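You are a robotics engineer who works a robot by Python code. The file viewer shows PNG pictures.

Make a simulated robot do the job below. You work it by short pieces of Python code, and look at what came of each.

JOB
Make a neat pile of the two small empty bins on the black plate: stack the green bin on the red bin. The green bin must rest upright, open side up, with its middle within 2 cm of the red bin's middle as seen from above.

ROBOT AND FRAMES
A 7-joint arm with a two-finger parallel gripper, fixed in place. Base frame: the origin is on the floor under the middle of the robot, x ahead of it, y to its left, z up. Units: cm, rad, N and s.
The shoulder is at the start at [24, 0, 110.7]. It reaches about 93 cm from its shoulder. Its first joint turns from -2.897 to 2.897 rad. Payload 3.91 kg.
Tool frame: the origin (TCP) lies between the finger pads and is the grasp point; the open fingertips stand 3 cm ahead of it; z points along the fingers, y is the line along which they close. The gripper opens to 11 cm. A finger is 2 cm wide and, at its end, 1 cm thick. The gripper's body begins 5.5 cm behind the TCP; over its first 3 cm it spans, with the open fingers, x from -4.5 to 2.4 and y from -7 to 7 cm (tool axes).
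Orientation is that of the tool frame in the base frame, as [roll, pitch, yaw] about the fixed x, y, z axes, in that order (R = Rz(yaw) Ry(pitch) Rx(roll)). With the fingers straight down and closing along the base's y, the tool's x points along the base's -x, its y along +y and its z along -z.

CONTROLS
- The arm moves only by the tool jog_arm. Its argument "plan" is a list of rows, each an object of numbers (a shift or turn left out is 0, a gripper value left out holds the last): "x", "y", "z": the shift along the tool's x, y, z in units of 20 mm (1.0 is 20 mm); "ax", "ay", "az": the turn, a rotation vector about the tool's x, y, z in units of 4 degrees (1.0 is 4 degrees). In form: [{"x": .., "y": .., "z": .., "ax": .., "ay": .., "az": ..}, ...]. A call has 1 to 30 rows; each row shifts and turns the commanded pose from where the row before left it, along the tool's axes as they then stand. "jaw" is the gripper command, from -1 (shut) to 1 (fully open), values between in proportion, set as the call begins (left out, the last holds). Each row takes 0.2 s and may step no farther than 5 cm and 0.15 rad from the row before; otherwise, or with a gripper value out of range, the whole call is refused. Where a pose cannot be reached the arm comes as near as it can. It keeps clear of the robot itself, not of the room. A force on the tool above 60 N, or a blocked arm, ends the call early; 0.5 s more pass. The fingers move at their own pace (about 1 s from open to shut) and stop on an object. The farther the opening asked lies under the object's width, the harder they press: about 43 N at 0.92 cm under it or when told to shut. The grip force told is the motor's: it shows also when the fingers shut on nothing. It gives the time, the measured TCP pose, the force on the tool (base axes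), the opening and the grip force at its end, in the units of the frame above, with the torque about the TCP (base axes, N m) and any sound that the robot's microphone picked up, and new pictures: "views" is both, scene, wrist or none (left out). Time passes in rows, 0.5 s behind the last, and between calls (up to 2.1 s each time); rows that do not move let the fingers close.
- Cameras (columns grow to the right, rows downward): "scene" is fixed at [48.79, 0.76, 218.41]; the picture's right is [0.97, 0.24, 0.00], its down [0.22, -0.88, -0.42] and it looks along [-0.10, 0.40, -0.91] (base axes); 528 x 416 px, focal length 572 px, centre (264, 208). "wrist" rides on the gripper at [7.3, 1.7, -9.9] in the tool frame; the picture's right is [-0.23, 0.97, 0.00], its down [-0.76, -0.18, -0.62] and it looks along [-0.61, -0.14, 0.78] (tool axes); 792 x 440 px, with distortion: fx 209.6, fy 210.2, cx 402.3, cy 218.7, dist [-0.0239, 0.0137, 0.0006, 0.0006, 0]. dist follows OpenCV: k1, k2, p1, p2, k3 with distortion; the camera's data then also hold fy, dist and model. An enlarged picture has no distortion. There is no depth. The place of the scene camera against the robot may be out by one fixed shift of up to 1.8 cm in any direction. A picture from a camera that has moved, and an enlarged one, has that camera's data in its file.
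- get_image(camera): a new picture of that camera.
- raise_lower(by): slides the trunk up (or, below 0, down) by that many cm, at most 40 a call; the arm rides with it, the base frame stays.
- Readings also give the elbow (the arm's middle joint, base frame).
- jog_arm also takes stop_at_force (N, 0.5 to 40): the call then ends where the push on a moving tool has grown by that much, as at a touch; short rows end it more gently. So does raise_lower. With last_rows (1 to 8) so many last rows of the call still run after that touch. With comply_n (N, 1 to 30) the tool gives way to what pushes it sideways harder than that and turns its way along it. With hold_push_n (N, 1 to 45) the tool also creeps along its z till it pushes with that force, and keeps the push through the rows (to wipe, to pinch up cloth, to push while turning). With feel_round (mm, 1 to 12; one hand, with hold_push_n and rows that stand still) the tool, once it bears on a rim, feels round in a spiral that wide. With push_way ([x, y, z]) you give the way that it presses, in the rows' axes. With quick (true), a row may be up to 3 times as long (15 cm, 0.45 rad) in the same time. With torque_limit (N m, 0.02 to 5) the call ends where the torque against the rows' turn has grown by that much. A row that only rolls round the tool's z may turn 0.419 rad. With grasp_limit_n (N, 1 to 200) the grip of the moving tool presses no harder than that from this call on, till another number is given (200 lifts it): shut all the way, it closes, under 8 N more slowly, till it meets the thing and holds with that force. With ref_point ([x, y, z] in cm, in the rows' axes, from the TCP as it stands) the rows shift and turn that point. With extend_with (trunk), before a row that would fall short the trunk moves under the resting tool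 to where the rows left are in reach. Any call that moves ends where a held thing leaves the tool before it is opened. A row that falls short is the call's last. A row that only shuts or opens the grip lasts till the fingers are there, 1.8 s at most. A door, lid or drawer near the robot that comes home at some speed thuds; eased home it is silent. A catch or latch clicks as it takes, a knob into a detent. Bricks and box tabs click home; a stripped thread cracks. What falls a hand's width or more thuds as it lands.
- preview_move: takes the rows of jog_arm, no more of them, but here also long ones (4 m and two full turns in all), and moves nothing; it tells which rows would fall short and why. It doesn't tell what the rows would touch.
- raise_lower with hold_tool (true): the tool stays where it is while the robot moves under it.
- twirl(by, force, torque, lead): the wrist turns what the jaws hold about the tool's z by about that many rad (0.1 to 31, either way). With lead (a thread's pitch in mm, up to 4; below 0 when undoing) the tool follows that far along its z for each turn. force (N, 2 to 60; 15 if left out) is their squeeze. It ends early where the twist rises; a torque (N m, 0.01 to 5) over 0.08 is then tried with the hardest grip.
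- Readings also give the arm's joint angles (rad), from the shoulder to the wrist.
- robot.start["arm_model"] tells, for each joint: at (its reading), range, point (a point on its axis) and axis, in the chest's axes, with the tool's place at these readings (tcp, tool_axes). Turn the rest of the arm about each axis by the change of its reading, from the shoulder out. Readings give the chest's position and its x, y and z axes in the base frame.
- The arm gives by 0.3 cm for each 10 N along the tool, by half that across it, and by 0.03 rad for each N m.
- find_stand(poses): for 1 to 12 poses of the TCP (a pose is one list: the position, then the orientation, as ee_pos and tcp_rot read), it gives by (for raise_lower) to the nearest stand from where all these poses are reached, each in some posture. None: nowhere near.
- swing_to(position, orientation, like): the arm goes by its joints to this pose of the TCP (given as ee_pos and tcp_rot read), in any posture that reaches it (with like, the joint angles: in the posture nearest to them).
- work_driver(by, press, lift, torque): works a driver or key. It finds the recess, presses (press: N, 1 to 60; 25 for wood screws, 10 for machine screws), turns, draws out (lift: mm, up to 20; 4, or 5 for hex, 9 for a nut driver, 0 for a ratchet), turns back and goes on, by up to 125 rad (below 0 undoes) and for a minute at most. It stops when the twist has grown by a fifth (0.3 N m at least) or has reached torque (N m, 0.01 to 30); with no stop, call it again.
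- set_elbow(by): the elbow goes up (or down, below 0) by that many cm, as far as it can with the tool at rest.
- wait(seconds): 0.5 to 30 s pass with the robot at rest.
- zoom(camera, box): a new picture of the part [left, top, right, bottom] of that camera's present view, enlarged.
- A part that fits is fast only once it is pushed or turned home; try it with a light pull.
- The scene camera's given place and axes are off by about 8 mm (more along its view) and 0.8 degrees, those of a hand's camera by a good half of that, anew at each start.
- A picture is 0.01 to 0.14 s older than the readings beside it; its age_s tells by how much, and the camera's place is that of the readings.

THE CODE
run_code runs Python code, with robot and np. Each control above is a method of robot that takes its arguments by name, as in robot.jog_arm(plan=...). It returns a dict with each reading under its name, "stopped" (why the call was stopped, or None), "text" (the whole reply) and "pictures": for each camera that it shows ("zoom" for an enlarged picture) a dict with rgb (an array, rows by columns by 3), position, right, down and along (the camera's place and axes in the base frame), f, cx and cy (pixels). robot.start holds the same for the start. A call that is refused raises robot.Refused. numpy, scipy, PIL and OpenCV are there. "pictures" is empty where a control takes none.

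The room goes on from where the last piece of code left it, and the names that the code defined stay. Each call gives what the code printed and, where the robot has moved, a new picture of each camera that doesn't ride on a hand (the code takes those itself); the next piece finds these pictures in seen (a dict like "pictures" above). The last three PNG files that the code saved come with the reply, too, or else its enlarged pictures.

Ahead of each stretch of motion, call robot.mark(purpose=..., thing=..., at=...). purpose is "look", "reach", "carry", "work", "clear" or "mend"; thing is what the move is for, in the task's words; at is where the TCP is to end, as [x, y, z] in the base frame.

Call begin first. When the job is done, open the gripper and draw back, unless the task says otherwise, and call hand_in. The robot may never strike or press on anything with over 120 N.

Request:
begin()

```text
The code runs in /workdir/runs/start0.
time_s: 0.0
ee_pos: [2.06, 39.33, 118.13]
tcp_rot: [3.141, 0.0, -3.142]
wrist_force: [0.4, -0.6, 0.3]
torque: [-0.02, -0.02, -0.01]
finger_gap: 10.96
finger_force: 0.1
joint angles: [-1.161, 1.913, -1.124, 1.693, -1.147, 1.943, -0.129]
elbow: [34.46, 31.8, 124.2]
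trunk travel left (down, up): [-62.2, 6.1]
chest position: [13.94, 0.01, 110.78]
chest axes: [[1.0, 0.0, 0.0], [0.0, 1.0, 0.0], [0.0, 0.0, 1.0]]
at 0 s; pictures: scene
```

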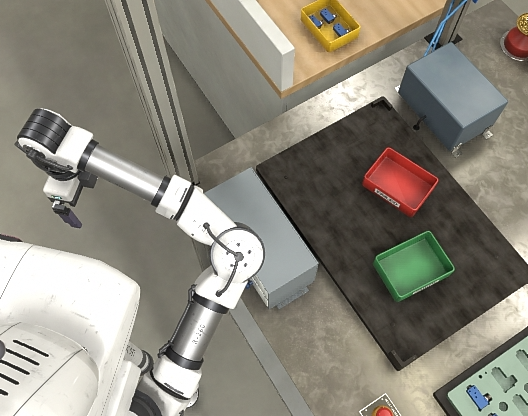

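```python
from PIL import Image
print({k:v for k,v in robot.start.items() if k not in('pictures','text')})
p=robot.start['pictures']['scene']; print({k:v for k,v in p.items() if k!='rgb'})
zr=robot.zoom(camera='scene',box=[352,138,448,224])['pictures']['zoom']
zg=robot.zoom(camera='scene',box=[366,222,462,308])['pictures']['zoom']
za=robot.zoom(camera='scene',box=[200,60,528,390])['pictures']['zoom']
for z in (zr,zg,za): print(z['rgb'].shape,{k:v for k,v in z.items() if k!='rgb'})
```

```text
{'stopped': None, 'time_s': 0.0, 'ee_pos': [2.06, 39.33, 118.13], 'tcp_rot': [3.141, 0.0, -3.142], 'wrist_force': [0.4, -0.6, 0.3], 'torque': [-0.02, -0.02, -0.01], 'finger_gap': 10.96, 'finger_force': 0.1, 'joint angles': [-1.161, 1.913, -1.124, 1.693, -1.147, 1.943, -0.129], 'elbow': [34.46, 31.8, 124.2], 'trunk travel left (down, up)': [-62.2, 6.1], 'chest position': [13.94, 0.01, 110.78], 'chest axes': [[1.0, 0.0, 0.0], [0.0, 1.0, 0.0], [0.0, 0.0, 1.0]], 'arm_model': {'at': [-1.16117, 1.91288, -1.12469, 1.69297, -1.14755, 1.94168, -0.12863], 'range': [[-2.86234, 2.86234], [-1.15192, 2.16421], [-2.56563, 2.56563], [0.03491, 2.56563], [-2.86234, 2.86234], [-2.00713, 2.00713], [-3.00197, 3.00197]], 'point': [[10.0, 0.0, 10.0], [10.0, 0.0, 0.0], [14.05, 9.33, 3.62], [20.38, 31.91, 13.51], [10.67, 36.41, 19.04], [-11.96, 39.33, 27.91], [-11.96, 39.33, 20.91]], 'axis': [[0.0, 0.0, -1.0], [0.9173, -0.3983, 0.0], [0.3752, 0.8641, 0.3355], [0.2752, -0.4494, 0.8499], [-0.9243, 0.1195, 0.3625], [-0.1281, -0.9918, 0.0003], [-0.0002, -0.0003, -1.0]], 'slides': [False, False, False, False, False, False, False], 'tcp': [-11.96, 39.33, 7.41], 'tool_axes': [[-1.0, -0.0001, 0.0002], [-0.0001, 1.0, -0.0003], [-0.0002, -0.0003, -1.0]]}}
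{'position': array([ 48.79,   0.76, 218.41]), 'right': array([0.971 , 0.2389, 0.    ]), 'down': array([ 0.2174, -0.8834, -0.4151]), 'along': array([-0.0992,  0.4031, -0.9098]), 'f': 571.5, 'cx': 264.0, 'cy': 208.0, 'age_s': 0.096}
(416, 528, 3) {'position': array([ 48.79,   0.76, 218.41]), 'right': array([0.971 , 0.2389, 0.    ]), 'down': array([ 0.2174, -0.8834, -0.4151]), 'along': array([-0.0992,  0.4031, -0.9098]), 'f': 2764.3, 'cx': -393.9, 'cy': 338.6, 'age_s': 0.096}
(416, 528, 3) {'position': array([ 48.79,   0.76, 218.41]), 'right': array([0.971 , 0.2389, 0.    ]), 'down': array([ 0.2174, -0.8834, -0.4151]), 'along': array([-0.0992,  0.4031, -0.9098]), 'f': 2764.3, 'cx': -461.6, 'cy': -67.7, 'age_s': 0.096}
(416, 528, 3) {'position': array([ 48.79,   0.76, 218.41]), 'right': array([0.971 , 0.2389, 0.    ]), 'down': array([ 0.2174, -0.8834, -0.4151]), 'along': array([-0.0992,  0.4031, -0.9098]), 'f': 720.4, 'cx': 195.2, 'cy': 186.6, 'age_s': 0.096}
at 0 s; pictures: 002_zoom.png, 003_zoom.png, 004_zoom.png
```

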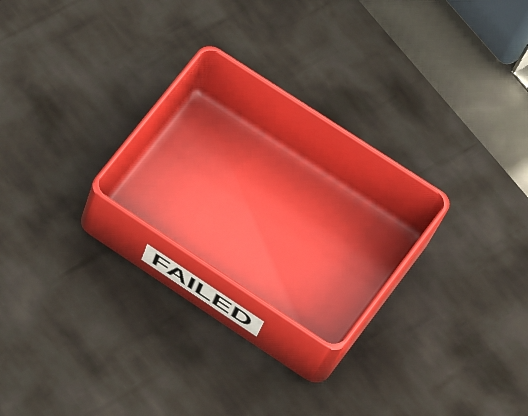

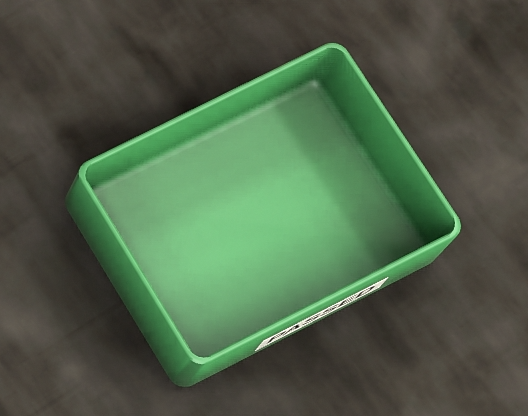

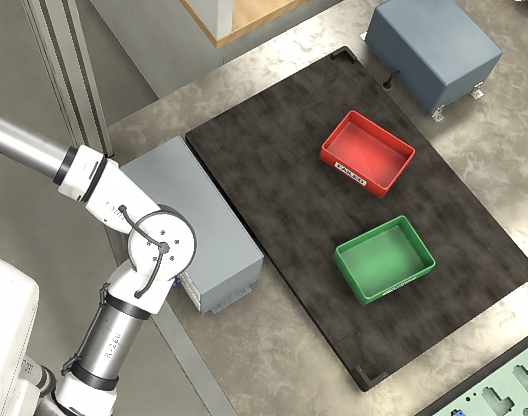

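```python
np.set_printoptions(precision=2,suppress=True,linewidth=150)
def ray(p,u,v):
    d=np.array(p['along'])+np.array(p['right'])*(u-p['cx'])/p['f']+np.array(p['down'])*(v-p['cy'])/p.get('fy',p['f'])
    return np.array(p['position']),d
def atz(p,u,v,z):
    o,d=ray(p,u,v); return o+d*(z-o[2])/d[2]
rc=[(207,42),(454,198),(336,353),(89,187)]
gc=[(336,39),(465,229),(196,367),(76,167)]
for z in (75,85,95,105):
    for nm,pp,cs in(('r',zr,rc),('g',zg,gc)):
        P=np.array([atz(pp,*c,z) for c in cs]); E=np.roll(P,-1,0)-P
        print(z,nm,P.mean(0),np.linalg.norm(E,axis=1),np.degrees(np.arctan2(E[:,1],E[:,0])))
w=robot.get_image(camera='wrist')['pictures']['wrist']
print({k:v for k,v in w.items() if k!='rgb'})
Image.fromarray(w['rgb']).save('w0.png')
Image.fromarray(p['rgb']).resize((1056,832),Image.LANCZOS).save('s0.png')
```

```text
75 r [68.62 82.66 75.  ] [17.09 12.73 17.02 12.52] [ -24.18 -114.97  155.1    65.36]
75 g [75.7  58.32 75.  ] [12.52 17.2  12.52 16.97] [ -49.21 -139.6   129.76   40.39]
85 r [67.23 76.95 85.  ] [15.9  11.84 15.83 11.64] [ -24.18 -114.97  155.1    65.36]
85 g [73.83 54.31 85.  ] [11.64 16.   11.65 15.79] [ -49.21 -139.6   129.76   40.39]
95 r [65.85 71.24 95.  ] [14.71 10.95 14.65 10.77] [ -24.18 -114.97  155.1    65.36]
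95 g [71.95 50.29 95.  ] [10.77 14.8  10.77 14.61] [ -49.21 -139.6   129.76   40.39]
105 r [ 64.47  65.53 105.  ] [13.52 10.07 13.46  9.9 ] [ -24.18 -114.97  155.1    65.36]
105 g [ 70.07  46.28 105.  ] [ 9.9  13.6   9.9  13.42] [ -49.21 -139.6   129.76   40.39]
{'position': array([ -5.35,  40.95, 127.98]), 'right': array([ 0.23,  0.97, -0.  ]), 'down': array([ 0.76, -0.18,  0.62]), 'along': array([ 0.61, -0.14, -0.78]), 'f': 209.6, 'cx': 402.3, 'cy': 218.7, 'fy': 210.2, 'dist': array([-0.02,  0.01,  0.  ,  0.  ,  0.  ]), 'model': 'radial', 'age_s': 0.078}
at 0 s; pictures: w0.png, s0.png
```

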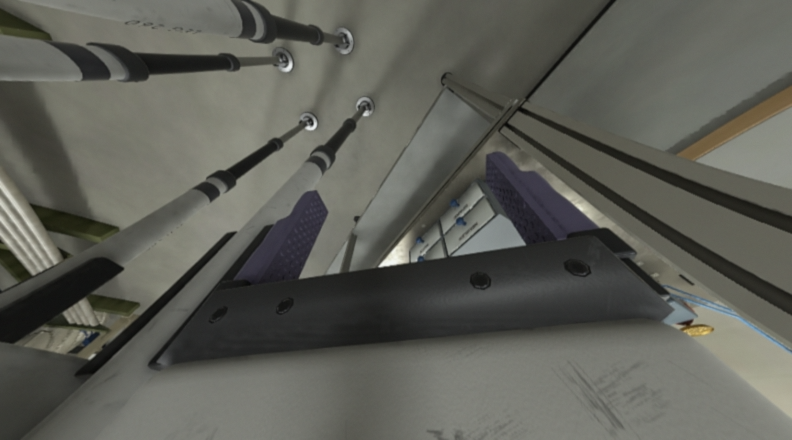

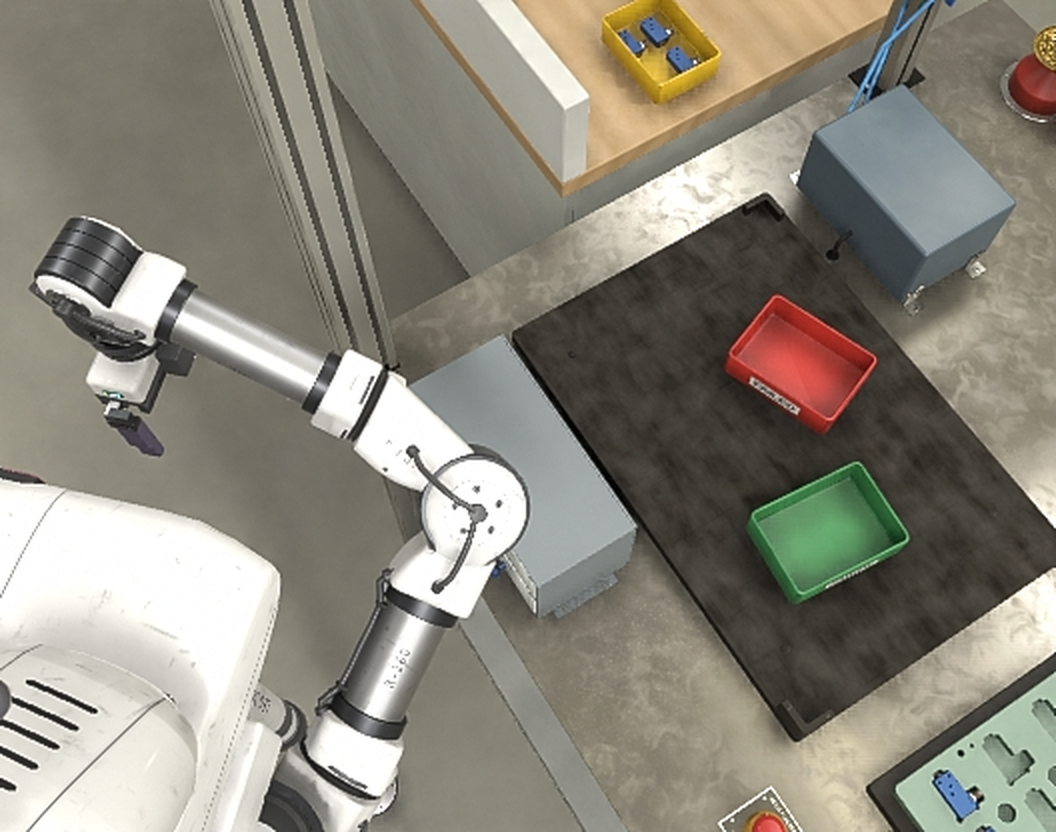

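```python
z1=robot.zoom(camera='wrist',box=[370,60,590,280])['pictures']['zoom']
z2=robot.zoom(camera='scene',box=[150,140,330,320])['pictures']['zoom']
z3=robot.zoom(camera='wrist',box=[560,190,792,380])['pictures']['zoom']
for z in (z1,z2,z3): print(z['rgb'].shape,{k:v for k,v in z.items() if k!='rgb'})
```

```text
(441, 792, 3) {'position': array([ -5.35,  40.95, 127.98]), 'right': array([ 0.23,  0.97, -0.  ]), 'down': array([ 0.76, -0.18,  0.62]), 'along': array([ 0.61, -0.14, -0.78]), 'f': 416.9, 'cx': 240.1, 'cy': 318.2, 'age_s': 0.078}
(416, 528, 3) {'position': array([ 48.79,   0.76, 218.41]), 'right': array([0.97, 0.24, 0.  ]), 'down': array([ 0.22, -0.88, -0.42]), 'along': array([-0.1 ,  0.4 , -0.91]), 'f': 1320.7, 'cx': 319.5, 'cy': 157.2, 'age_s': 0.096}
(441, 792, 3) {'position': array([ -5.35,  40.95, 127.98]), 'right': array([ 0.23,  0.97, -0.  ]), 'down': array([ 0.76, -0.18,  0.62]), 'along': array([ 0.61, -0.14, -0.78]), 'f': 484.0, 'cx': -211.8, 'cy': 66.8, 'age_s': 0.078}
at 0 s; pictures: 006_zoom.png, 007_zoom.png, 008_zoom.png
```

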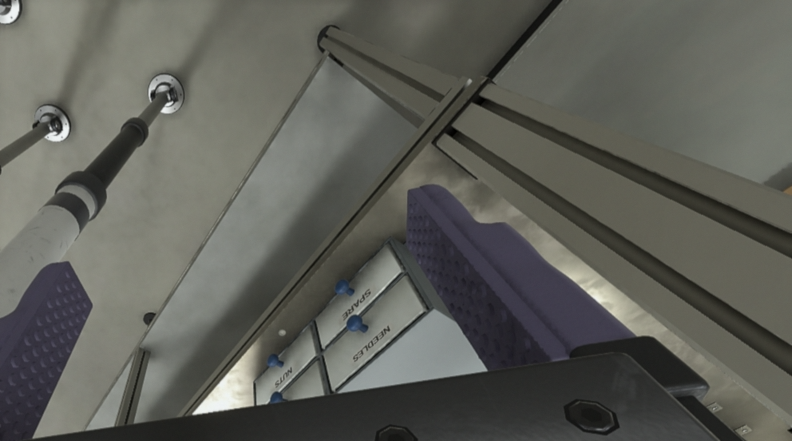

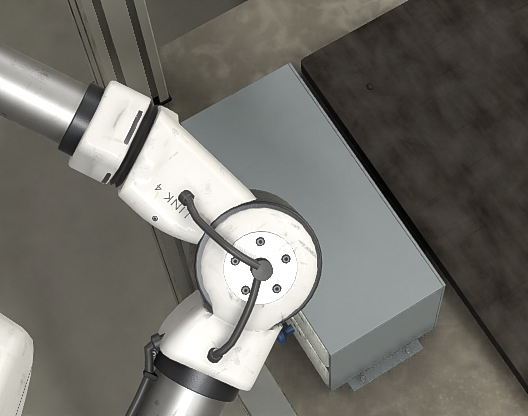

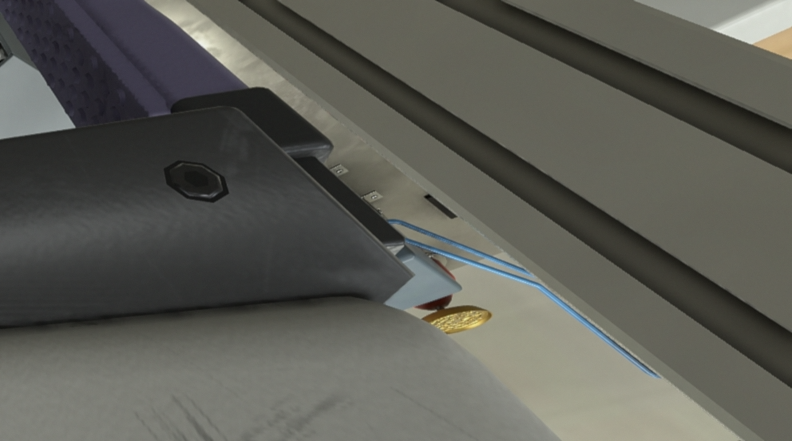

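```python
def tri(*obs):
    A=np.zeros((3,3));b=np.zeros(3);rs=[]
    for pp,u,v in obs:
        o,d=ray(pp,u,v); d=d/np.linalg.norm(d); M=np.eye(3)-np.outer(d,d);A+=M;b+=M@o;rs.append((o,M))
    X=np.linalg.solve(A,b); return X,[round(float(np.linalg.norm(M@(X-o))),2) for o,M in rs]
print('post',tri((z2,171,100),(z1,477,178)))
print('gold',tri((p,526,23),(z3,460,320)))
print('box',tri((p,452,43),(z3,461,288)))
print('drawer top',tri((z2,178,125),(z1,434,308)))
for z in (75,80,85,90):
    print(z,[atz(z1,*c,z) for c in [(477,178),(435,143),(487,78)]],atz(z2,171,100,z))
    print('plate',[atz(p,*c,z) for c in [(257,166),(384,96),(399,370)]])
```

```text
post (array([16.05, 62.49, 84.03]), [0.66, 0.66])
gold (array([ 93.08, 125.88,  94.68]), [1.75, 1.75])
box (array([ 73.19, 111.94,  97.65]), [1.15, 1.15])
drawer top (array([20.93, 53.43, 98.07]), [0.65, 0.65])
75 [array([20.29, 66.04, 75.  ]), array([14.6 , 60.57, 75.  ]), array([ 8.71, 65.81, 75.  ])] [13.77 67.41 75.  ]
plate [array([28.07, 76.62, 75.  ]), array([ 59.54, 109.19,  75.  ]), array([75.56, 29.95, 75.  ])]
80 [array([17.87, 63.67, 80.  ]), array([12.72, 58.72, 80.  ]), array([ 7.38, 63.47, 80.  ])] [14.99 65.09 80.  ]
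plate [array([28.79, 73.97, 80.  ]), array([ 59.16, 105.41,  80.  ]), array([74.63, 28.93, 80.  ])]
85 [array([15.45, 61.31, 85.  ]), array([10.83, 56.87, 85.  ]), array([ 6.05, 61.12, 85.  ])] [16.21 62.77 85.  ]
plate [array([29.51, 71.33, 85.  ]), array([ 58.79, 101.63,  85.  ]), array([73.69, 27.91, 85.  ])]
90 [array([13.03, 58.94, 90.  ]), array([ 8.95, 55.01, 90.  ]), array([ 4.73, 58.77, 90.  ])] [17.43 60.44 90.  ]
plate [array([30.23, 68.68, 90.  ]), array([58.41, 97.85, 90.  ]), array([72.76, 26.9 , 90.  ])]
at 0 s; pictures: none, as the robot has not moved
```

```python
from scipy.spatial.transform import Rotation as Ro, Slerp
def Rtool(head,tilt):
    h=np.radians(head);t=np.radians(tilt)
    e=np.array([np.cos(h),np.sin(h),0]);k=np.array([0,0,1.])
    z=e*np.sin(t)-k*np.cos(t);x=e*np.cos(t)+k*np.sin(t)
    return np.column_stack([x,np.cross(z,x),z])
def rpy(R): return Ro.from_matrix(R).as_euler('xyz').tolist()
def Rof(r): return Ro.from_euler('xyz',r['tcp_rot']).as_matrix()
def u2(a): return np.array([np.cos(np.radians(a)),np.sin(np.radians(a)),0])
# bin height from the near corner in the scene view
for zrim in (90,92):
    top=atz(zr,335,350,zrim); 
    for h in (4,4.5,5,5.5): print(zrim,h,top[:2],atz(zr,316,382,zrim-h)[:2], atz(zg,199,363,zrim)[:2],atz(zg,184,387,zrim-h)[:2])
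G=np.array([72.6,51.7,91.5]);Rd=np.array([66.3,73.2,91.5])
for tilt in (0,30,35,40,45,50):
    a=G+u2(220.4)*7.4-u2(130.4)*1.5+[0,0,-0.7]; b=Rd+u2(155.4)*7.4-u2(65.4)*1.5+[0,0,4.3]
    Ra,Rb=Rtool(130.4,tilt),Rtool(65.4,tilt)
    wr=b-Rb[:,2]*20.5
    print(tilt,np.linalg.norm(wr-[23.94,0,110.78]),robot.find_stand(poses=[list(a)+rpy(Ra),list(b)+rpy(Rb),list(b+[0,0,5])+rpy(Rb)])['text'])
print(atz(z1,150,318,0))
```

```text
90 4 [71.01 65.91] [70.98 65.87] [70.76 43.26] [70.9  43.21]
90 4.5 [71.01 65.91] [71.07 66.12] [70.76 43.26] [70.99 43.37]
90 5 [71.01 65.91] [71.15 66.36] [70.76 43.26] [71.07 43.53]
90 5.5 [71.01 65.91] [71.23 66.61] [70.76 43.26] [71.15 43.69]
92 4 [70.66 64.89] [70.65 64.89] [70.42 42.6 ] [70.57 42.57]
92 4.5 [70.66 64.89] [70.73 65.13] [70.42 42.6 ] [70.65 42.73]
92 5 [70.66 64.89] [70.81 65.38] [70.42 42.6 ] [70.74 42.89]
92 5.5 [70.66 64.89] [70.9  65.62] [70.42 42.6 ] [70.82 43.05]
0 82.87627628642215 by: None
30 72.49566931195224 by: None
35 70.95749491255144 by: None
40 69.51933908394642 by: None
45 68.19880415412648 by: 0.0
50 67.01317262408946 by: 0.0
[ 85.85 -16.88   0.  ]
at 0 s; pictures: scene
```

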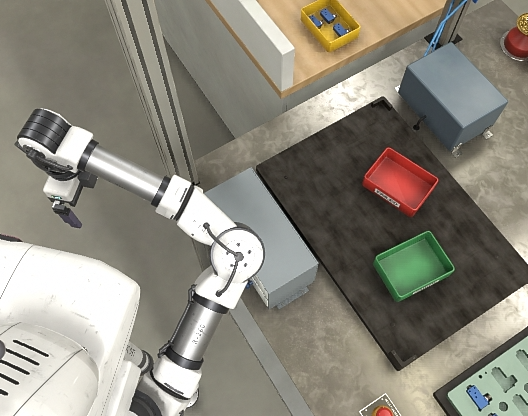

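```python
for tilt in (45,50):
  for extra in (0,0.5,1,1.5,2,2.5,3,3.5):
    b=Rd+u2(155.4)*7.4+u2(65.4)*(extra-1.8)+[0,0,4]; Rb=Rtool(65.4,tilt)
    print(tilt,extra,round(np.linalg.norm(b-Rb[:,2]*20.5-[23.94,0,110.78]),1),robot.find_stand(poses=[list(b)+rpy(Rb)])['text'])
def rows_from(p0,R0,poses):
    rows=[];pp,RR=np.array(p0,float),R0
    for q,Q in poses:
        d=RR.T@(q-pp)/2.0; w=Ro.from_matrix(RR.T@Q).as_rotvec()/np.radians(4)
        rows.append(dict(x=float(d[0]),y=float(d[1]),z=float(d[2]),ax=float(w[0]),ay=float(w[1]),az=float(w[2]))); pp,RR=np.array(q,float),Q
    return rows
def ease(n,a=0.25):
    t=(np.arange(n)+.5)/n; v=np.minimum(1,np.minimum(t,1-t)/a); return np.cumsum(v)/v.sum()
def bez(ctrl,ss):
    from math import comb
    C=np.array(ctrl,float);m=len(C)-1;t=np.linspace(0,1,400)
    P=sum(comb(m,i)*(t**i*(1-t)**(m-i))[:,None]*C[i] for i in range(m+1))
    L=np.r_[0,np.cumsum(np.linalg.norm(np.diff(P,axis=0),axis=1))];L/=L[-1]
    return np.array([np.interp(ss,L,P[:,k]) for k in range(3)]).T
last=robot.start
p0=np.array(last['ee_pos']);R0=Rof(last)
TILT=50
Ra,Rb=Rtool(130.4,TILT),Rtool(65.4,TILT)
a=G+u2(220.4)*7.4-u2(130.4)*1.8+[0,0,-1]; b=Rd+u2(155.4)*7.4-u2(65.4)*1.0+[0,0,3]
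pre=a-u2(130.4)*3+[0,0,10]
ss=ease(24);P=bez([p0,[28,35,119],[60,39,114],pre],ss)
sl=Slerp([0,1],Ro.from_matrix([R0,Ra]))
poses=[(q,sl(min(1,s**1.2)).as_matrix()) for q,s in zip(P,ss)]
rows=rows_from(p0,R0,poses)
print(pre,max(2*np.linalg.norm([r['x'],r['y'],r['z']]) for r in rows),max(np.radians(4)*np.linalg.norm([r['ax'],r['ay'],r['az']]) for r in rows))
full=rows_from(p0,R0,poses+[(a,Ra),(a+[0,0,8],Ra),(b+[0,0,4],Rb),(b,Rb)])
print(robot.preview_move(plan=full))
for q,Q in poses[::3]: print(q,q-Q[:,2]*20.5,q+Q@[7.3,1.7,-9.9])
```

```text
45 0 67.9 by: 0.0
45 0.5 68.4 by: 0.0
45 1 68.9 by: None
45 1.5 69.4 by: None
45 2 69.9 by: None
45 2.5 70.4 by: None
45 3 70.9 by: None
45 3.5 71.4 by: None
50 0 66.7 by: 0.0
50 0.5 67.2 by: 0.0
50 1 67.7 by: 0.0
50 1.5 68.2 by: 0.0
50 2 68.7 by: 0.0
50 2.5 69.2 by: None
50 3 69.7 by: None
50 3.5 70.2 by: None
[ 70.08  43.25 100.5 ] 4.0453819312971815 0.07717075466122097
{'stopped': None, 'text': 'every row is in reach', 'every row is in reach': '', 'pictures': {}}
[  2.39  39.28 118.14] [  2.42  39.25 138.64] [ -4.89  40.98 128.05]
[  7.4   38.56 118.23] [  8.13  38.2  138.71] [  0.52  40.35 128.41]
[ 18.14  37.67 117.93] [ 20.79  36.21 138.2 ] [ 12.48  39.58 128.81]
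[ 30.22  37.5  116.79] [ 35.15  34.37 136.44] [ 26.25  39.36 128.41]
[ 42.15  38.08 114.67] [ 49.19  32.88 133.21] [ 40.09  39.59 126.83]
[ 53.71  39.38 111.27] [ 62.46  31.78 128.18] [ 53.67  40.19 123.66]
[ 64.08  41.36 106.06] [ 73.91  31.24 120.93] [ 65.96  41.17 118.33]
[ 69.26  42.92 101.52] [ 79.41  31.26 114.98] [ 72.23  41.98 113.54]
at 0 s; pictures: scene
```

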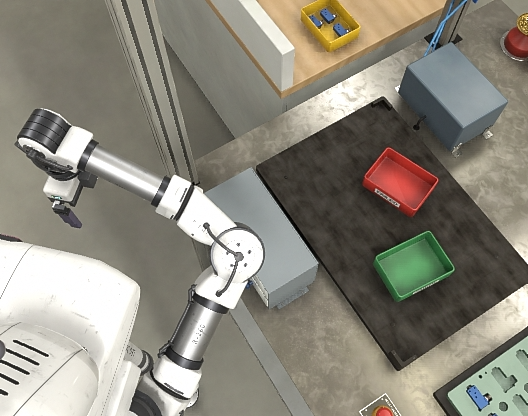

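```python
zr6=robot.zoom(camera='scene',box=[354,146,446,218])['pictures']['zoom']
zg6=robot.zoom(camera='scene',box=[367,229,463,305])['pictures']['zoom']
robot.mark(purpose='reach',thing='green bin',at=[float(v) for v in pre])
last=robot.jog_arm(plan=rows,jaw=-0.1,views='both')
cmd=(pre.copy(),Ra.copy())
print(last['text'])
w1=last['pictures']['wrist']; r1=last
Image.fromarray(w1['rgb']).resize((1584,880),Image.LANCZOS).save('w1.png')
print(rpy(Ra))
```

```text
time_s: 5.3
ee_pos: [70.11, 43.19, 100.35]
tcp_rot: [3.141, -0.87, 2.28]
wrist_force: [-0.3, -0.6, 0.9]
torque: [0.06, -0.01, -0.02]
finger_gap: 4.92
finger_force: 0.2
joint angles: [-0.016, 1.323, -1.066, 1.138, -1.213, 1.562, -1.127]
elbow: [59.42, 3.74, 103.39]
joints allow a turn about the tool's z of: [4.887, -1.92]
trunk travel left (down, up): [-62.2, 6.1]
chest position: [13.94, 0.01, 110.75]
chest axes: [[1.0, 0.0, 0.0], [0.0, 1.0, -0.0001], [0.0, 0.0001, 1.0]]
[-3.1415926535897927, -0.8726646259971645, 2.275909344600606]
at 5 s; pictures: scene, w1.png
```

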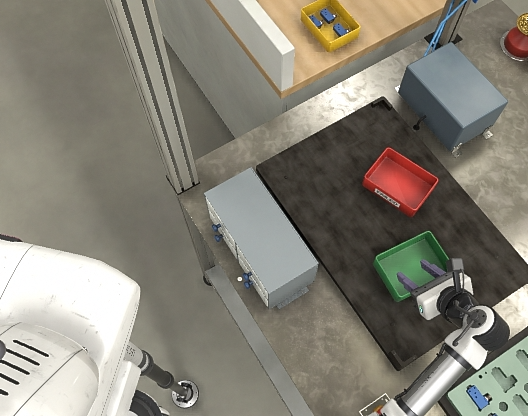

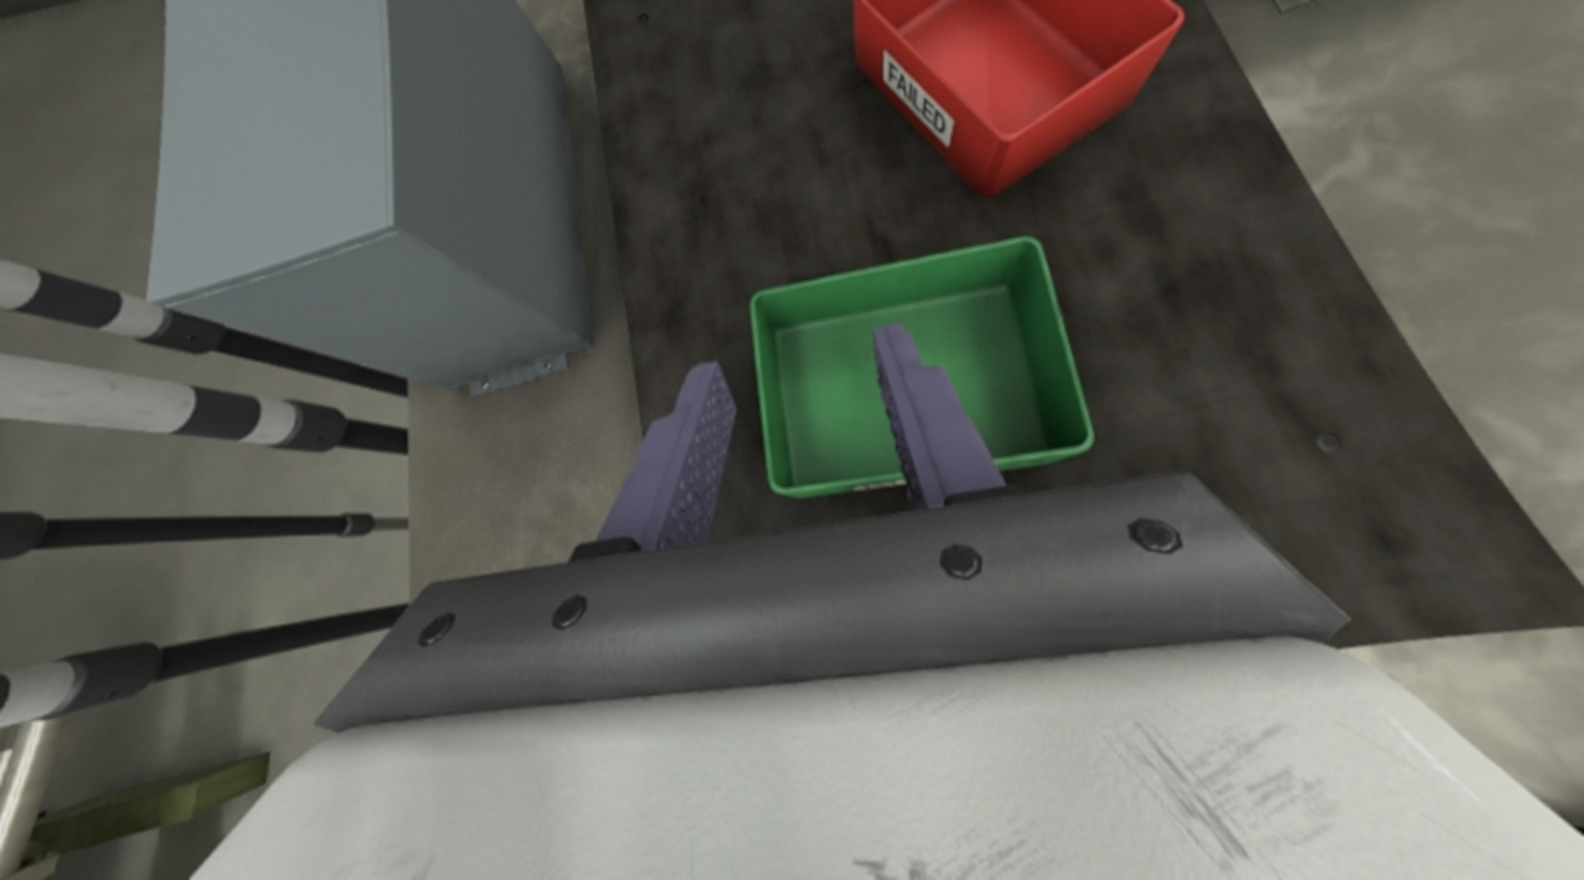

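```python
s1=seen['scene']
wg=robot.zoom(camera='wrist',box=[330,105,590,260])['pictures']['zoom']
wr_=robot.zoom(camera='wrist',box=[410,0,610,110])['pictures']['zoom']
sg=robot.zoom(camera='scene',box=[367,229,463,305])['pictures']['zoom']
np.set_printoptions(precision=3)
for z in (wg,wr_,sg): print({k:v for k,v in z.items() if k!='rgb'})
for n,z in (('wg',wg),('wr',wr_),('sg',sg)):
    im=Image.fromarray(z['rgb']); im.resize((im.width*2,im.height*2),Image.LANCZOS).save(n+'.png')
```

```text
{'position': array([ 73.15,  42.19, 112.28]), 'right': array([ 0.835,  0.523, -0.174]), 'down': array([ 0.495, -0.85 , -0.18 ]), 'along': array([-0.242,  0.064, -0.968]), 'f': 592.0, 'cx': 231.5, 'cy': 323.4, 'age_s': 0.068}
{'position': array([ 73.15,  42.19, 112.28]), 'right': array([ 0.835,  0.523, -0.174]), 'down': array([ 0.495, -0.85 , -0.18 ]), 'along': array([-0.242,  0.064, -0.968]), 'f': 823.7, 'cx': -30.0, 'cy': 868.1, 'age_s': 0.068}
{'position': array([ 48.79,   0.76, 218.41]), 'right': array([0.971, 0.239, 0.   ]), 'down': array([ 0.217, -0.883, -0.415]), 'along': array([-0.099,  0.403, -0.91 ]), 'f': 3128.1, 'cx': -562.5, 'cy': -114.9, 'age_s': 0.086}
at 5 s; pictures: wg.png, wr.png, sg.png
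```

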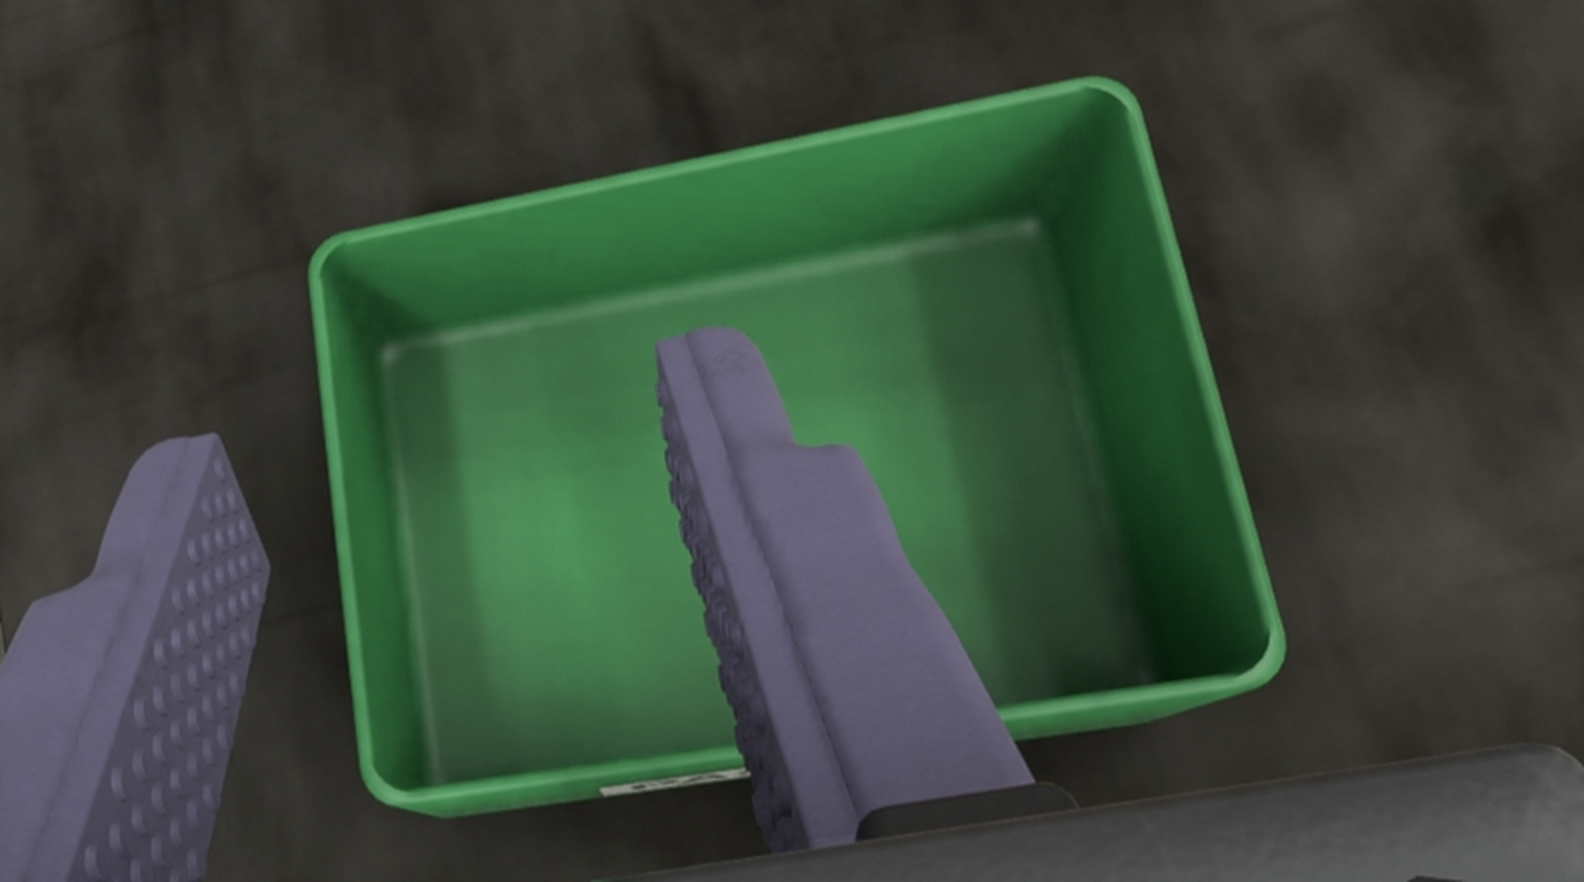

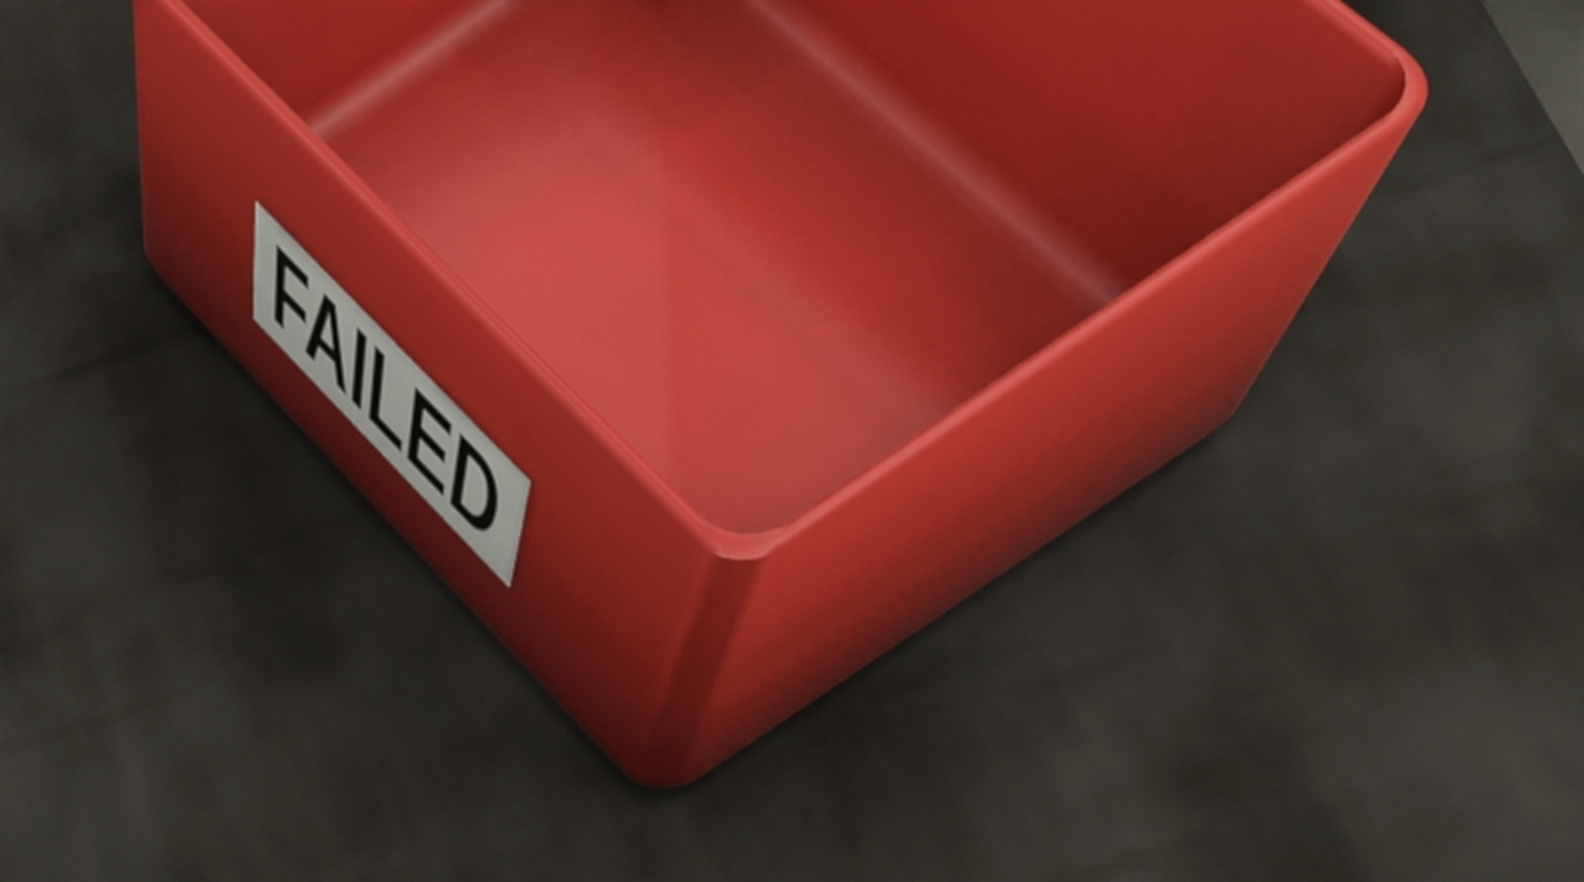

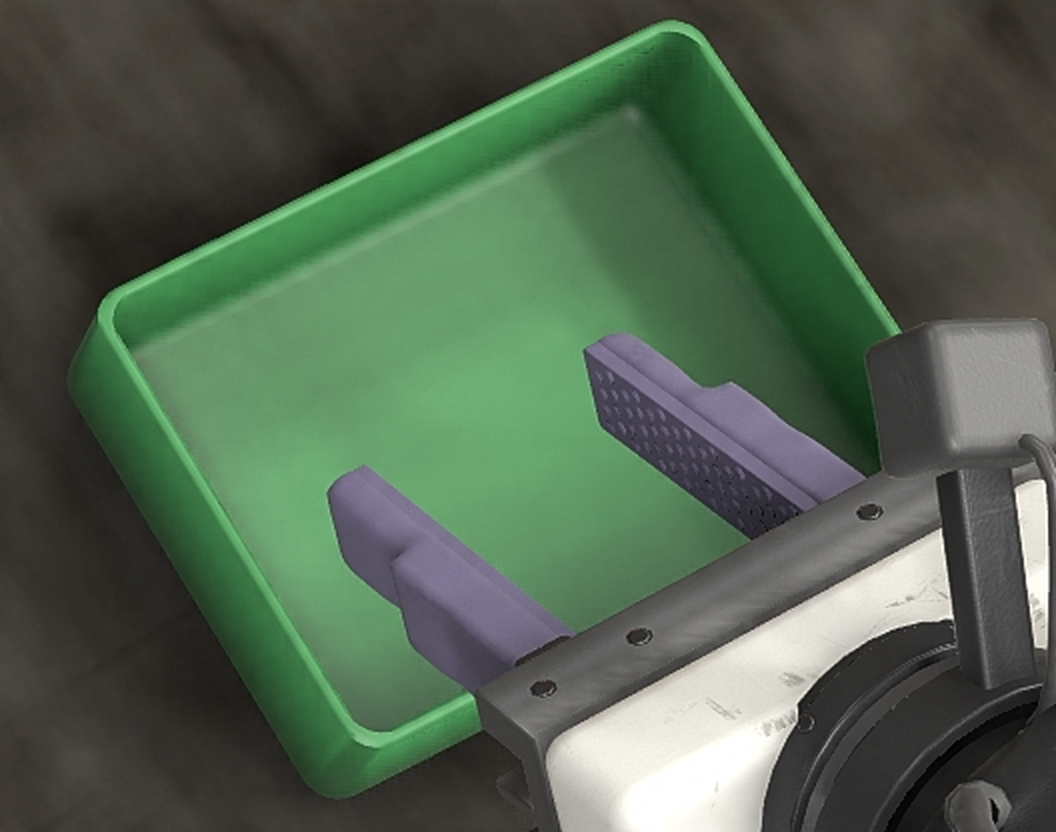

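```python
import cv2
from scipy.optimize import least_squares
from scipy.spatial import ConvexHull
from scipy.ndimage import map_coordinates, gaussian_filter
def sil(pic,col):
    im=gaussian_filter(pic['rgb'].astype(float),(0.7,0.7,0)); r,g,b=im[...,0],im[...,1],im[...,2]
    sc=(g-np.maximum(r,b)) if col=='g' else (r-np.maximum(g,b)-4)
    m=(sc>12).astype(np.uint8); n,lab,st,_=cv2.connectedComponentsWithStats(m)
    m=np.isin(lab,[i for i in range(1,n) if st[i,4]>800]).astype(np.uint8)
    pts=np.vstack([c[:,0] for c in cv2.findContours(m,cv2.RETR_EXTERNAL,cv2.CHAIN_APPROX_NONE)[0]]).astype(float)
    eq=ConvexHull(pts).equations; D=pts@eq[:,:2].T+eq[:,2]; out=[];H,W=m.shape
    ms=gaussian_filter(m.astype(float),3);gy,gx=np.gradient(ms)
    for q,d in list(zip(pts,D))[::5]:
        if d.max()<-2.5 or min(q[0],q[1],W-1-q[0],H-1-q[1])<8: continue
        nn=-np.array([gx[int(q[1]),int(q[0])],gy[int(q[1]),int(q[0])]]);nn/=np.linalg.norm(nn)+1e-9
        t=np.arange(-3.5,5.01,0.25);S=q+t[:,None]*nn
        v=map_coordinates(sc,[S[:,1],S[:,0]],order=1); o=im[int(round(S[-1,1])),int(round(S[-1,0]))]
        if o[2]>o[0]-1 or o.mean()>110 or v[0]<22: continue
        h=(v[0]+v[-1])/2;i=np.where(v>h)[0][-1]
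        if i+1>=len(t): continue
        out.append(q+nn*(t[i]+0.25*(v[i]-h)/(v[i]-v[i+1])))
    return np.array(out)
def camof(pic,d,Rt=None):
    A=np.column_stack([pic['right'],pic['down'],pic['along']]); B=np.eye(3) if Rt is None else Rt
    return np.array(pic['position'])+B@d[:3],Ro.from_rotvec(B@d[3:]).as_matrix()@A
def proj(pic,cam,X):
    Y=(np.atleast_2d(X)-cam[0])@cam[1]; return Y[:,:2]/Y[:,2:]*pic['f']+[pic['cx']-PO,pic['cy']-PO]
PO=0.5
def ring(L,W,r):
    o=[]
    for k,(sx,sy) in enumerate([(1,1),(-1,1),(-1,-1),(1,-1)]):
        for t in np.linspace(0,np.pi/2,7)+k*np.pi/2: o.append([sx*(L/2-r)+r*np.cos(t),sy*(W/2-r)+r*np.sin(t),0])
    return np.array(o)
def binpts(c,R,L,W,H,r,tp): return np.vstack([ring(L,W,r),ring(L-2*tp,W-2*tp,r)-[0,0,H]])@R.T+c
def Rz(a): return Ro.from_euler('z',a,degrees=True).as_matrix()
def sd(pic,cam,X,pts):
    eq=ConvexHull(proj(pic,cam,X)).equations; return (pts@eq[:,:2].T+eq[:,2]).max(1)
R1=Rof(r1);p1=np.array(r1['ee_pos'])
OBS=[(zr6,None,'r'),(zg6,None,'g'),(wg,R1,'g'),(wr_,R1,'r')]
OBS=[(a_,b_,c_,sil(a_,c_)) for a_,b_,c_ in OBS]; print([len(o[3]) for o in OBS])
h2=lambda u,v:np.array([(u+.5)/2-.5,(v+.5)/2-.5])
gp=r1['finger_gap']/2
TIPS=[(wg,R1,r1,(1,-1),h2(217,433)),(wg,R1,r1,(-1,-1),h2(270,567)),(wg,R1,r1,(1,1),h2(656,343)),
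      (sg,None,r1,(1,-1),h2(364,465)),(sg,None,r1,(1,1),h2(584,351)),(sg,None,r1,(-1,1),h2(600,425))]
def res(x,split=False):
    g=x[0:3];r=x[3:6];L,W,H,rad,tp,z=x[6:12];ds=x[12:18];dw=x[18:24];ft=x[24:27];out=[]
    for pic,Rt,c,pts in OBS:
        q=g if c=='g' else r
        out.append(sd(pic,camof(pic,ds if Rt is None else dw,Rt),binpts([q[0],q[1],z],Rz(q[2]),L,W,H,rad,tp),pts)/2.5)
    for pic,Rt,rr,(sx,sy),uv in TIPS:
        X=np.array(rr['ee_pos'])+Rof(rr)@[sx*(1+ft[0]),sy*(rr['finger_gap']/2+ft[1]),3+ft[2]]
        out.append((proj(pic,camof(pic,ds if Rt is None else dw,Rt),X)[0]-uv)/1.5)
    out+= [ds/[1.2,1.2,1.5,.012,.012,.012],dw/[.3,.3,.3,.006,.006,.006],ft/[.1,.08,.25]]
    return out if split else np.concatenate(out)
x0=np.r_[72.6,51.7,40.4,66.3,73.2,-24.6,15,11,4,0.8,0,91.5,np.zeros(15)]
S=least_squares(res,x0,loss='soft_l1',x_scale='jac');X1=S.x
sg_=np.sqrt(np.diag(np.linalg.inv(S.jac.T@S.jac)))
print(X1[:12],X1[12:18],X1[18:24],X1[24:],sep='\n');print(sg_)
for o in res(X1,True): print(len(o),np.sqrt(np.mean(o**2)).round(2),end='; ')
```

```text
[201, 189, 243, 178]
[ 70.657  49.285  39.524  64.654  70.661 -25.377  15.202  11.168   4.114   0.831   0.011  91.463]
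[-1.293 -0.812 -0.365 -0.007  0.009 -0.012]
[-0.496  0.051  0.175 -0.     0.004 -0.008]
[-0.029  0.124 -0.127]
[0.124 0.169 0.303 0.197 0.381 0.312 0.181 0.135 0.064 0.04  0.016 0.232 0.75  0.645 1.387 0.003 0.005 0.005 0.104 0.054 0.25  0.004 0.002 0.004
 0.026 0.04  0.247]
201 0.06; 189 0.06; 243 0.05; 178 0.08; 2 0.2; 2 0.08; 2 0.08; 2 0.05; 2 0.4; 2 0.31; 6 0.76; 6 0.94; 3 0.96;
at 5 s; pictures: none, as the robot has not moved
```

```python
def adj(pic,d,Rt=None):
    o,A=camof(pic,d,Rt); q=dict(pic); q.update(position=o,right=A[:,0],down=A[:,1],along=A[:,2]); return q
def und(pic,u,v):
    K=np.array([[pic['f'],0,pic['cx']],[0,pic['fy'],pic['cy']],[0,0,1]])
    return cv2.undistortPoints(np.array([[[u,v]]],float),K,np.array(pic['dist']),P=K)[0,0]
sA=adj(s1,X1[12:18]);wA=adj(w1,X1[18:24],R1)
c1=tri((sA,318,263),(wA,*und(w1,198,114)));c2=tri((sA,269,293),(wA,*und(w1,74,150)));print(c1,c2)
ztop=(c1[0][2]+c2[0][2])/2
BOX=np.array([atz(sA,*c,ztop) for c in [(253,167),(205,193),(269,293),(318,263)]]);print(BOX)
print('estop',atz(sA,383,412,92))
AM=robot.start['arm_model']
def fk(q,chest=np.array([13.94,0.01,110.76])):
    R=np.eye(3);t=np.zeros(3);pts=[];ax=[]
    for i in range(7):
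        P=np.array(AM['point'][i]);A=np.array(AM['axis'][i]);pts.append(R@P+t+chest);ax.append(R@A)
        Q=Ro.from_rotvec(A/np.linalg.norm(A)*(q[i]-AM['at'][i])).as_matrix(); t=t+R@(P-Q@P);R=R@Q
    return R@np.array(AM['tcp'])+t+chest,R@np.array(AM['tool_axes']).T,np.array(pts),np.array(ax)
def ik(q,pt,Rt):
    q=np.array(q,float)
    for _ in range(30):
        pp,RR,pts,ax=fk(q);e=np.r_[(pt-pp)/100,Ro.from_matrix(Rt@RR.T).as_rotvec()]
        J=np.vstack([np.cross(ax,(pp-pts)/100).T,ax.T]);q+=0.6*J.T@np.linalg.solve(J@J.T+1e-5*np.eye(6),e)
    return q
q=np.array(AM['at'])
for pt,Rt in poses: q=ik(q,pt,Rt)
print('model',q,fk(q)[2][3],'real',last['joint angles'],last['elbow'])
L,W,H=X1[6:9];zrim=X1[11];gy=X1[2];ry=X1[5]
G=np.r_[X1[:2],zrim];Rd=np.r_[X1[3:5],zrim]
Ra,Rb=Rtool(gy+90,TILT),Rtool(ry+90,TILT)
a=G-u2(gy)*(L/2-0.15)-u2(gy+90)*1.3+[0,0,-0.1]; b=Rd-u2(ry)*(L/2-0.15)-u2(ry+90)*1.3+[0,0,H-0.1]
print(a,b)
def boxd(P):
    e1=BOX[1]-BOX[0];e2=BOX[3]-BOX[0];s=np.clip((P-BOX[0])@e1/(e1@e1),0,1);t=np.clip((P-BOX[0])@e2/(e2@e2),0,1)
    C=BOX[0]+s[:,None]*e1+t[:,None]*e2;C[:,2]=np.minimum(P[:,2],ztop);return np.linalg.norm(P-C,axis=1).min()
def clear(q):
    pp,RR,pts,ax=fk(q);t=np.linspace(0,1,20)[:,None]
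    return [round(boxd(A+(B-A)*t),1) for A,B in((pts[1],pts[3]),(pts[3],pts[5]),(pts[4],pts[5]),(pts[5],pp))]
q=np.array(last['joint angles'])
for s in np.linspace(0,1,6): q=ik(q,p1+(a-p1)*s,Ra)
print('grasp',q,fk(q)[2][3])
sl=Slerp([0,1],Ro.from_matrix([Ra,Rb]))
q=ik(q,a+[0,0,7],Ra)
for s in np.linspace(0,1,8):
    q=ik(q,a+[0,0,7]+(b-a+[0,0,-4])*s,sl(s).as_matrix());print(q,fk(q)[2][3],clear(q))
q=ik(q,b,Rb);print(q,fk(q)[2][3],fk(q)[2][5],clear(q))
```

```text
(array([48.659, 41.715, 98.513]), [0.1, 0.1]) (array([39.698, 32.708, 98.762]), [0.03, 0.03])
[[29.112 61.809 98.637]
 [19.855 52.684 98.637]
 [39.68  32.769 98.637]
 [48.638 41.779 98.637]]
estop [68.047 15.133 92.   ]
model [-0.143  1.172 -0.721  1.137 -1.513  1.748 -1.086] [57.46   7.208 99.222] real [-0.016, 1.323, -1.066, 1.138, -1.213, 1.562, -1.127] [59.42, 3.74, 103.39]
[65.737 43.541 91.363] [57.365 72.68  95.477]
grasp [ 0.064  1.144 -1.164  1.336 -1.315  1.429 -1.099] [57.421  1.129 97.112]
[ 0.048  1.24  -1.104  1.352 -1.258  1.477 -1.011] [ 58.617   1.507 100.573] [np.float64(32.7), np.float64(30.7), np.float64(31.1), np.float64(17.2)]
[ 0.016  1.239 -1.133  1.414 -1.355  1.317 -0.817] [ 58.516   2.657 100.465] [np.float64(32.0), np.float64(27.4), np.float64(27.7), np.float64(17.0)]
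[-0.03   1.255 -1.172  1.458 -1.478  1.169 -0.596] [ 58.47    4.287 100.867] [np.float64(31.2), np.float64(23.9), np.float64(24.2), np.float64(17.5)]
[-0.092  1.286 -1.219  1.476 -1.63   1.046 -0.342] [ 58.374   6.535 101.802] [np.float64(29.9), np.float64(20.4), np.float64(20.7), np.float64(17.6)]
[-0.177  1.327 -1.266  1.462 -1.81   0.966 -0.058] [ 57.984   9.537 103.097] [np.float64(28.1), np.float64(17.2), np.float64(17.5), np.float64(17.3)]
[-0.288  1.368 -1.303  1.41  -2.     0.941  0.23 ] [ 56.966  13.332 104.413] [np.float64(25.6), np.float64(14.5), np.float64(14.9), np.float64(17.3)]
[-0.424  1.403 -1.324  1.31  -2.173  0.964  0.485] [ 55.023  17.78  105.602] [np.float64(22.1), np.float64(12.4), np.float64(12.7), np.float64(17.8)]
[-0.586  1.438 -1.337  1.148 -2.305  1.006  0.688] [ 51.859  22.671 106.817] [np.float64(17.8), np.float64(11.0), np.float64(11.1), np.float64(18.5)]
[-0.583  1.398 -1.36   1.146 -2.341  0.97   0.706] [ 51.743  22.498 105.3  ] [ 50.629  58.496 108.656] [np.float64(17.2), np.float64(8.8), np.float64(9.0), np.float64(16.5)]
at 5 s; pictures: none, as the robot has not moved
```

```python
ze=robot.zoom(camera='scene',box=[345,350,429,416])['pictures']['zoom']
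Image.fromarray(ze['rgb']).resize((1056,832),Image.LANCZOS).save('e1.png')
Image.fromarray(p['rgb'][350:416,345:429]).resize((1056,832),Image.LANCZOS).save('e0.png')
for T in (50,45,42):
    Ra=Rtool(gy+90,T);q=np.array(last['joint angles']);q=ik(q,a,Ra);pts=fk(q)[2];print(T,pts[3],pts[5],(pts[3]+pts[4])/2)
    Rb=Rtool(ry+90,T);print(np.linalg.norm(b-Rb[:,2]*20.5-[23.94,0,110.78]))
```

```text
50 [57.419  1.132 97.106] [ 75.725  31.427 104.544] [61.348  5.657 97.713]
64.33028664681433
45 [57.906  1.347 98.39 ] [ 74.956  32.36  105.863] [61.669  6.004 99.056]
65.5082172322403
42 [58.173  1.53  99.172] [ 74.461  32.96  106.601] [61.833  6.265 99.863]
66.28170760482548
at 5 s; pictures: e1.png, e0.png
```

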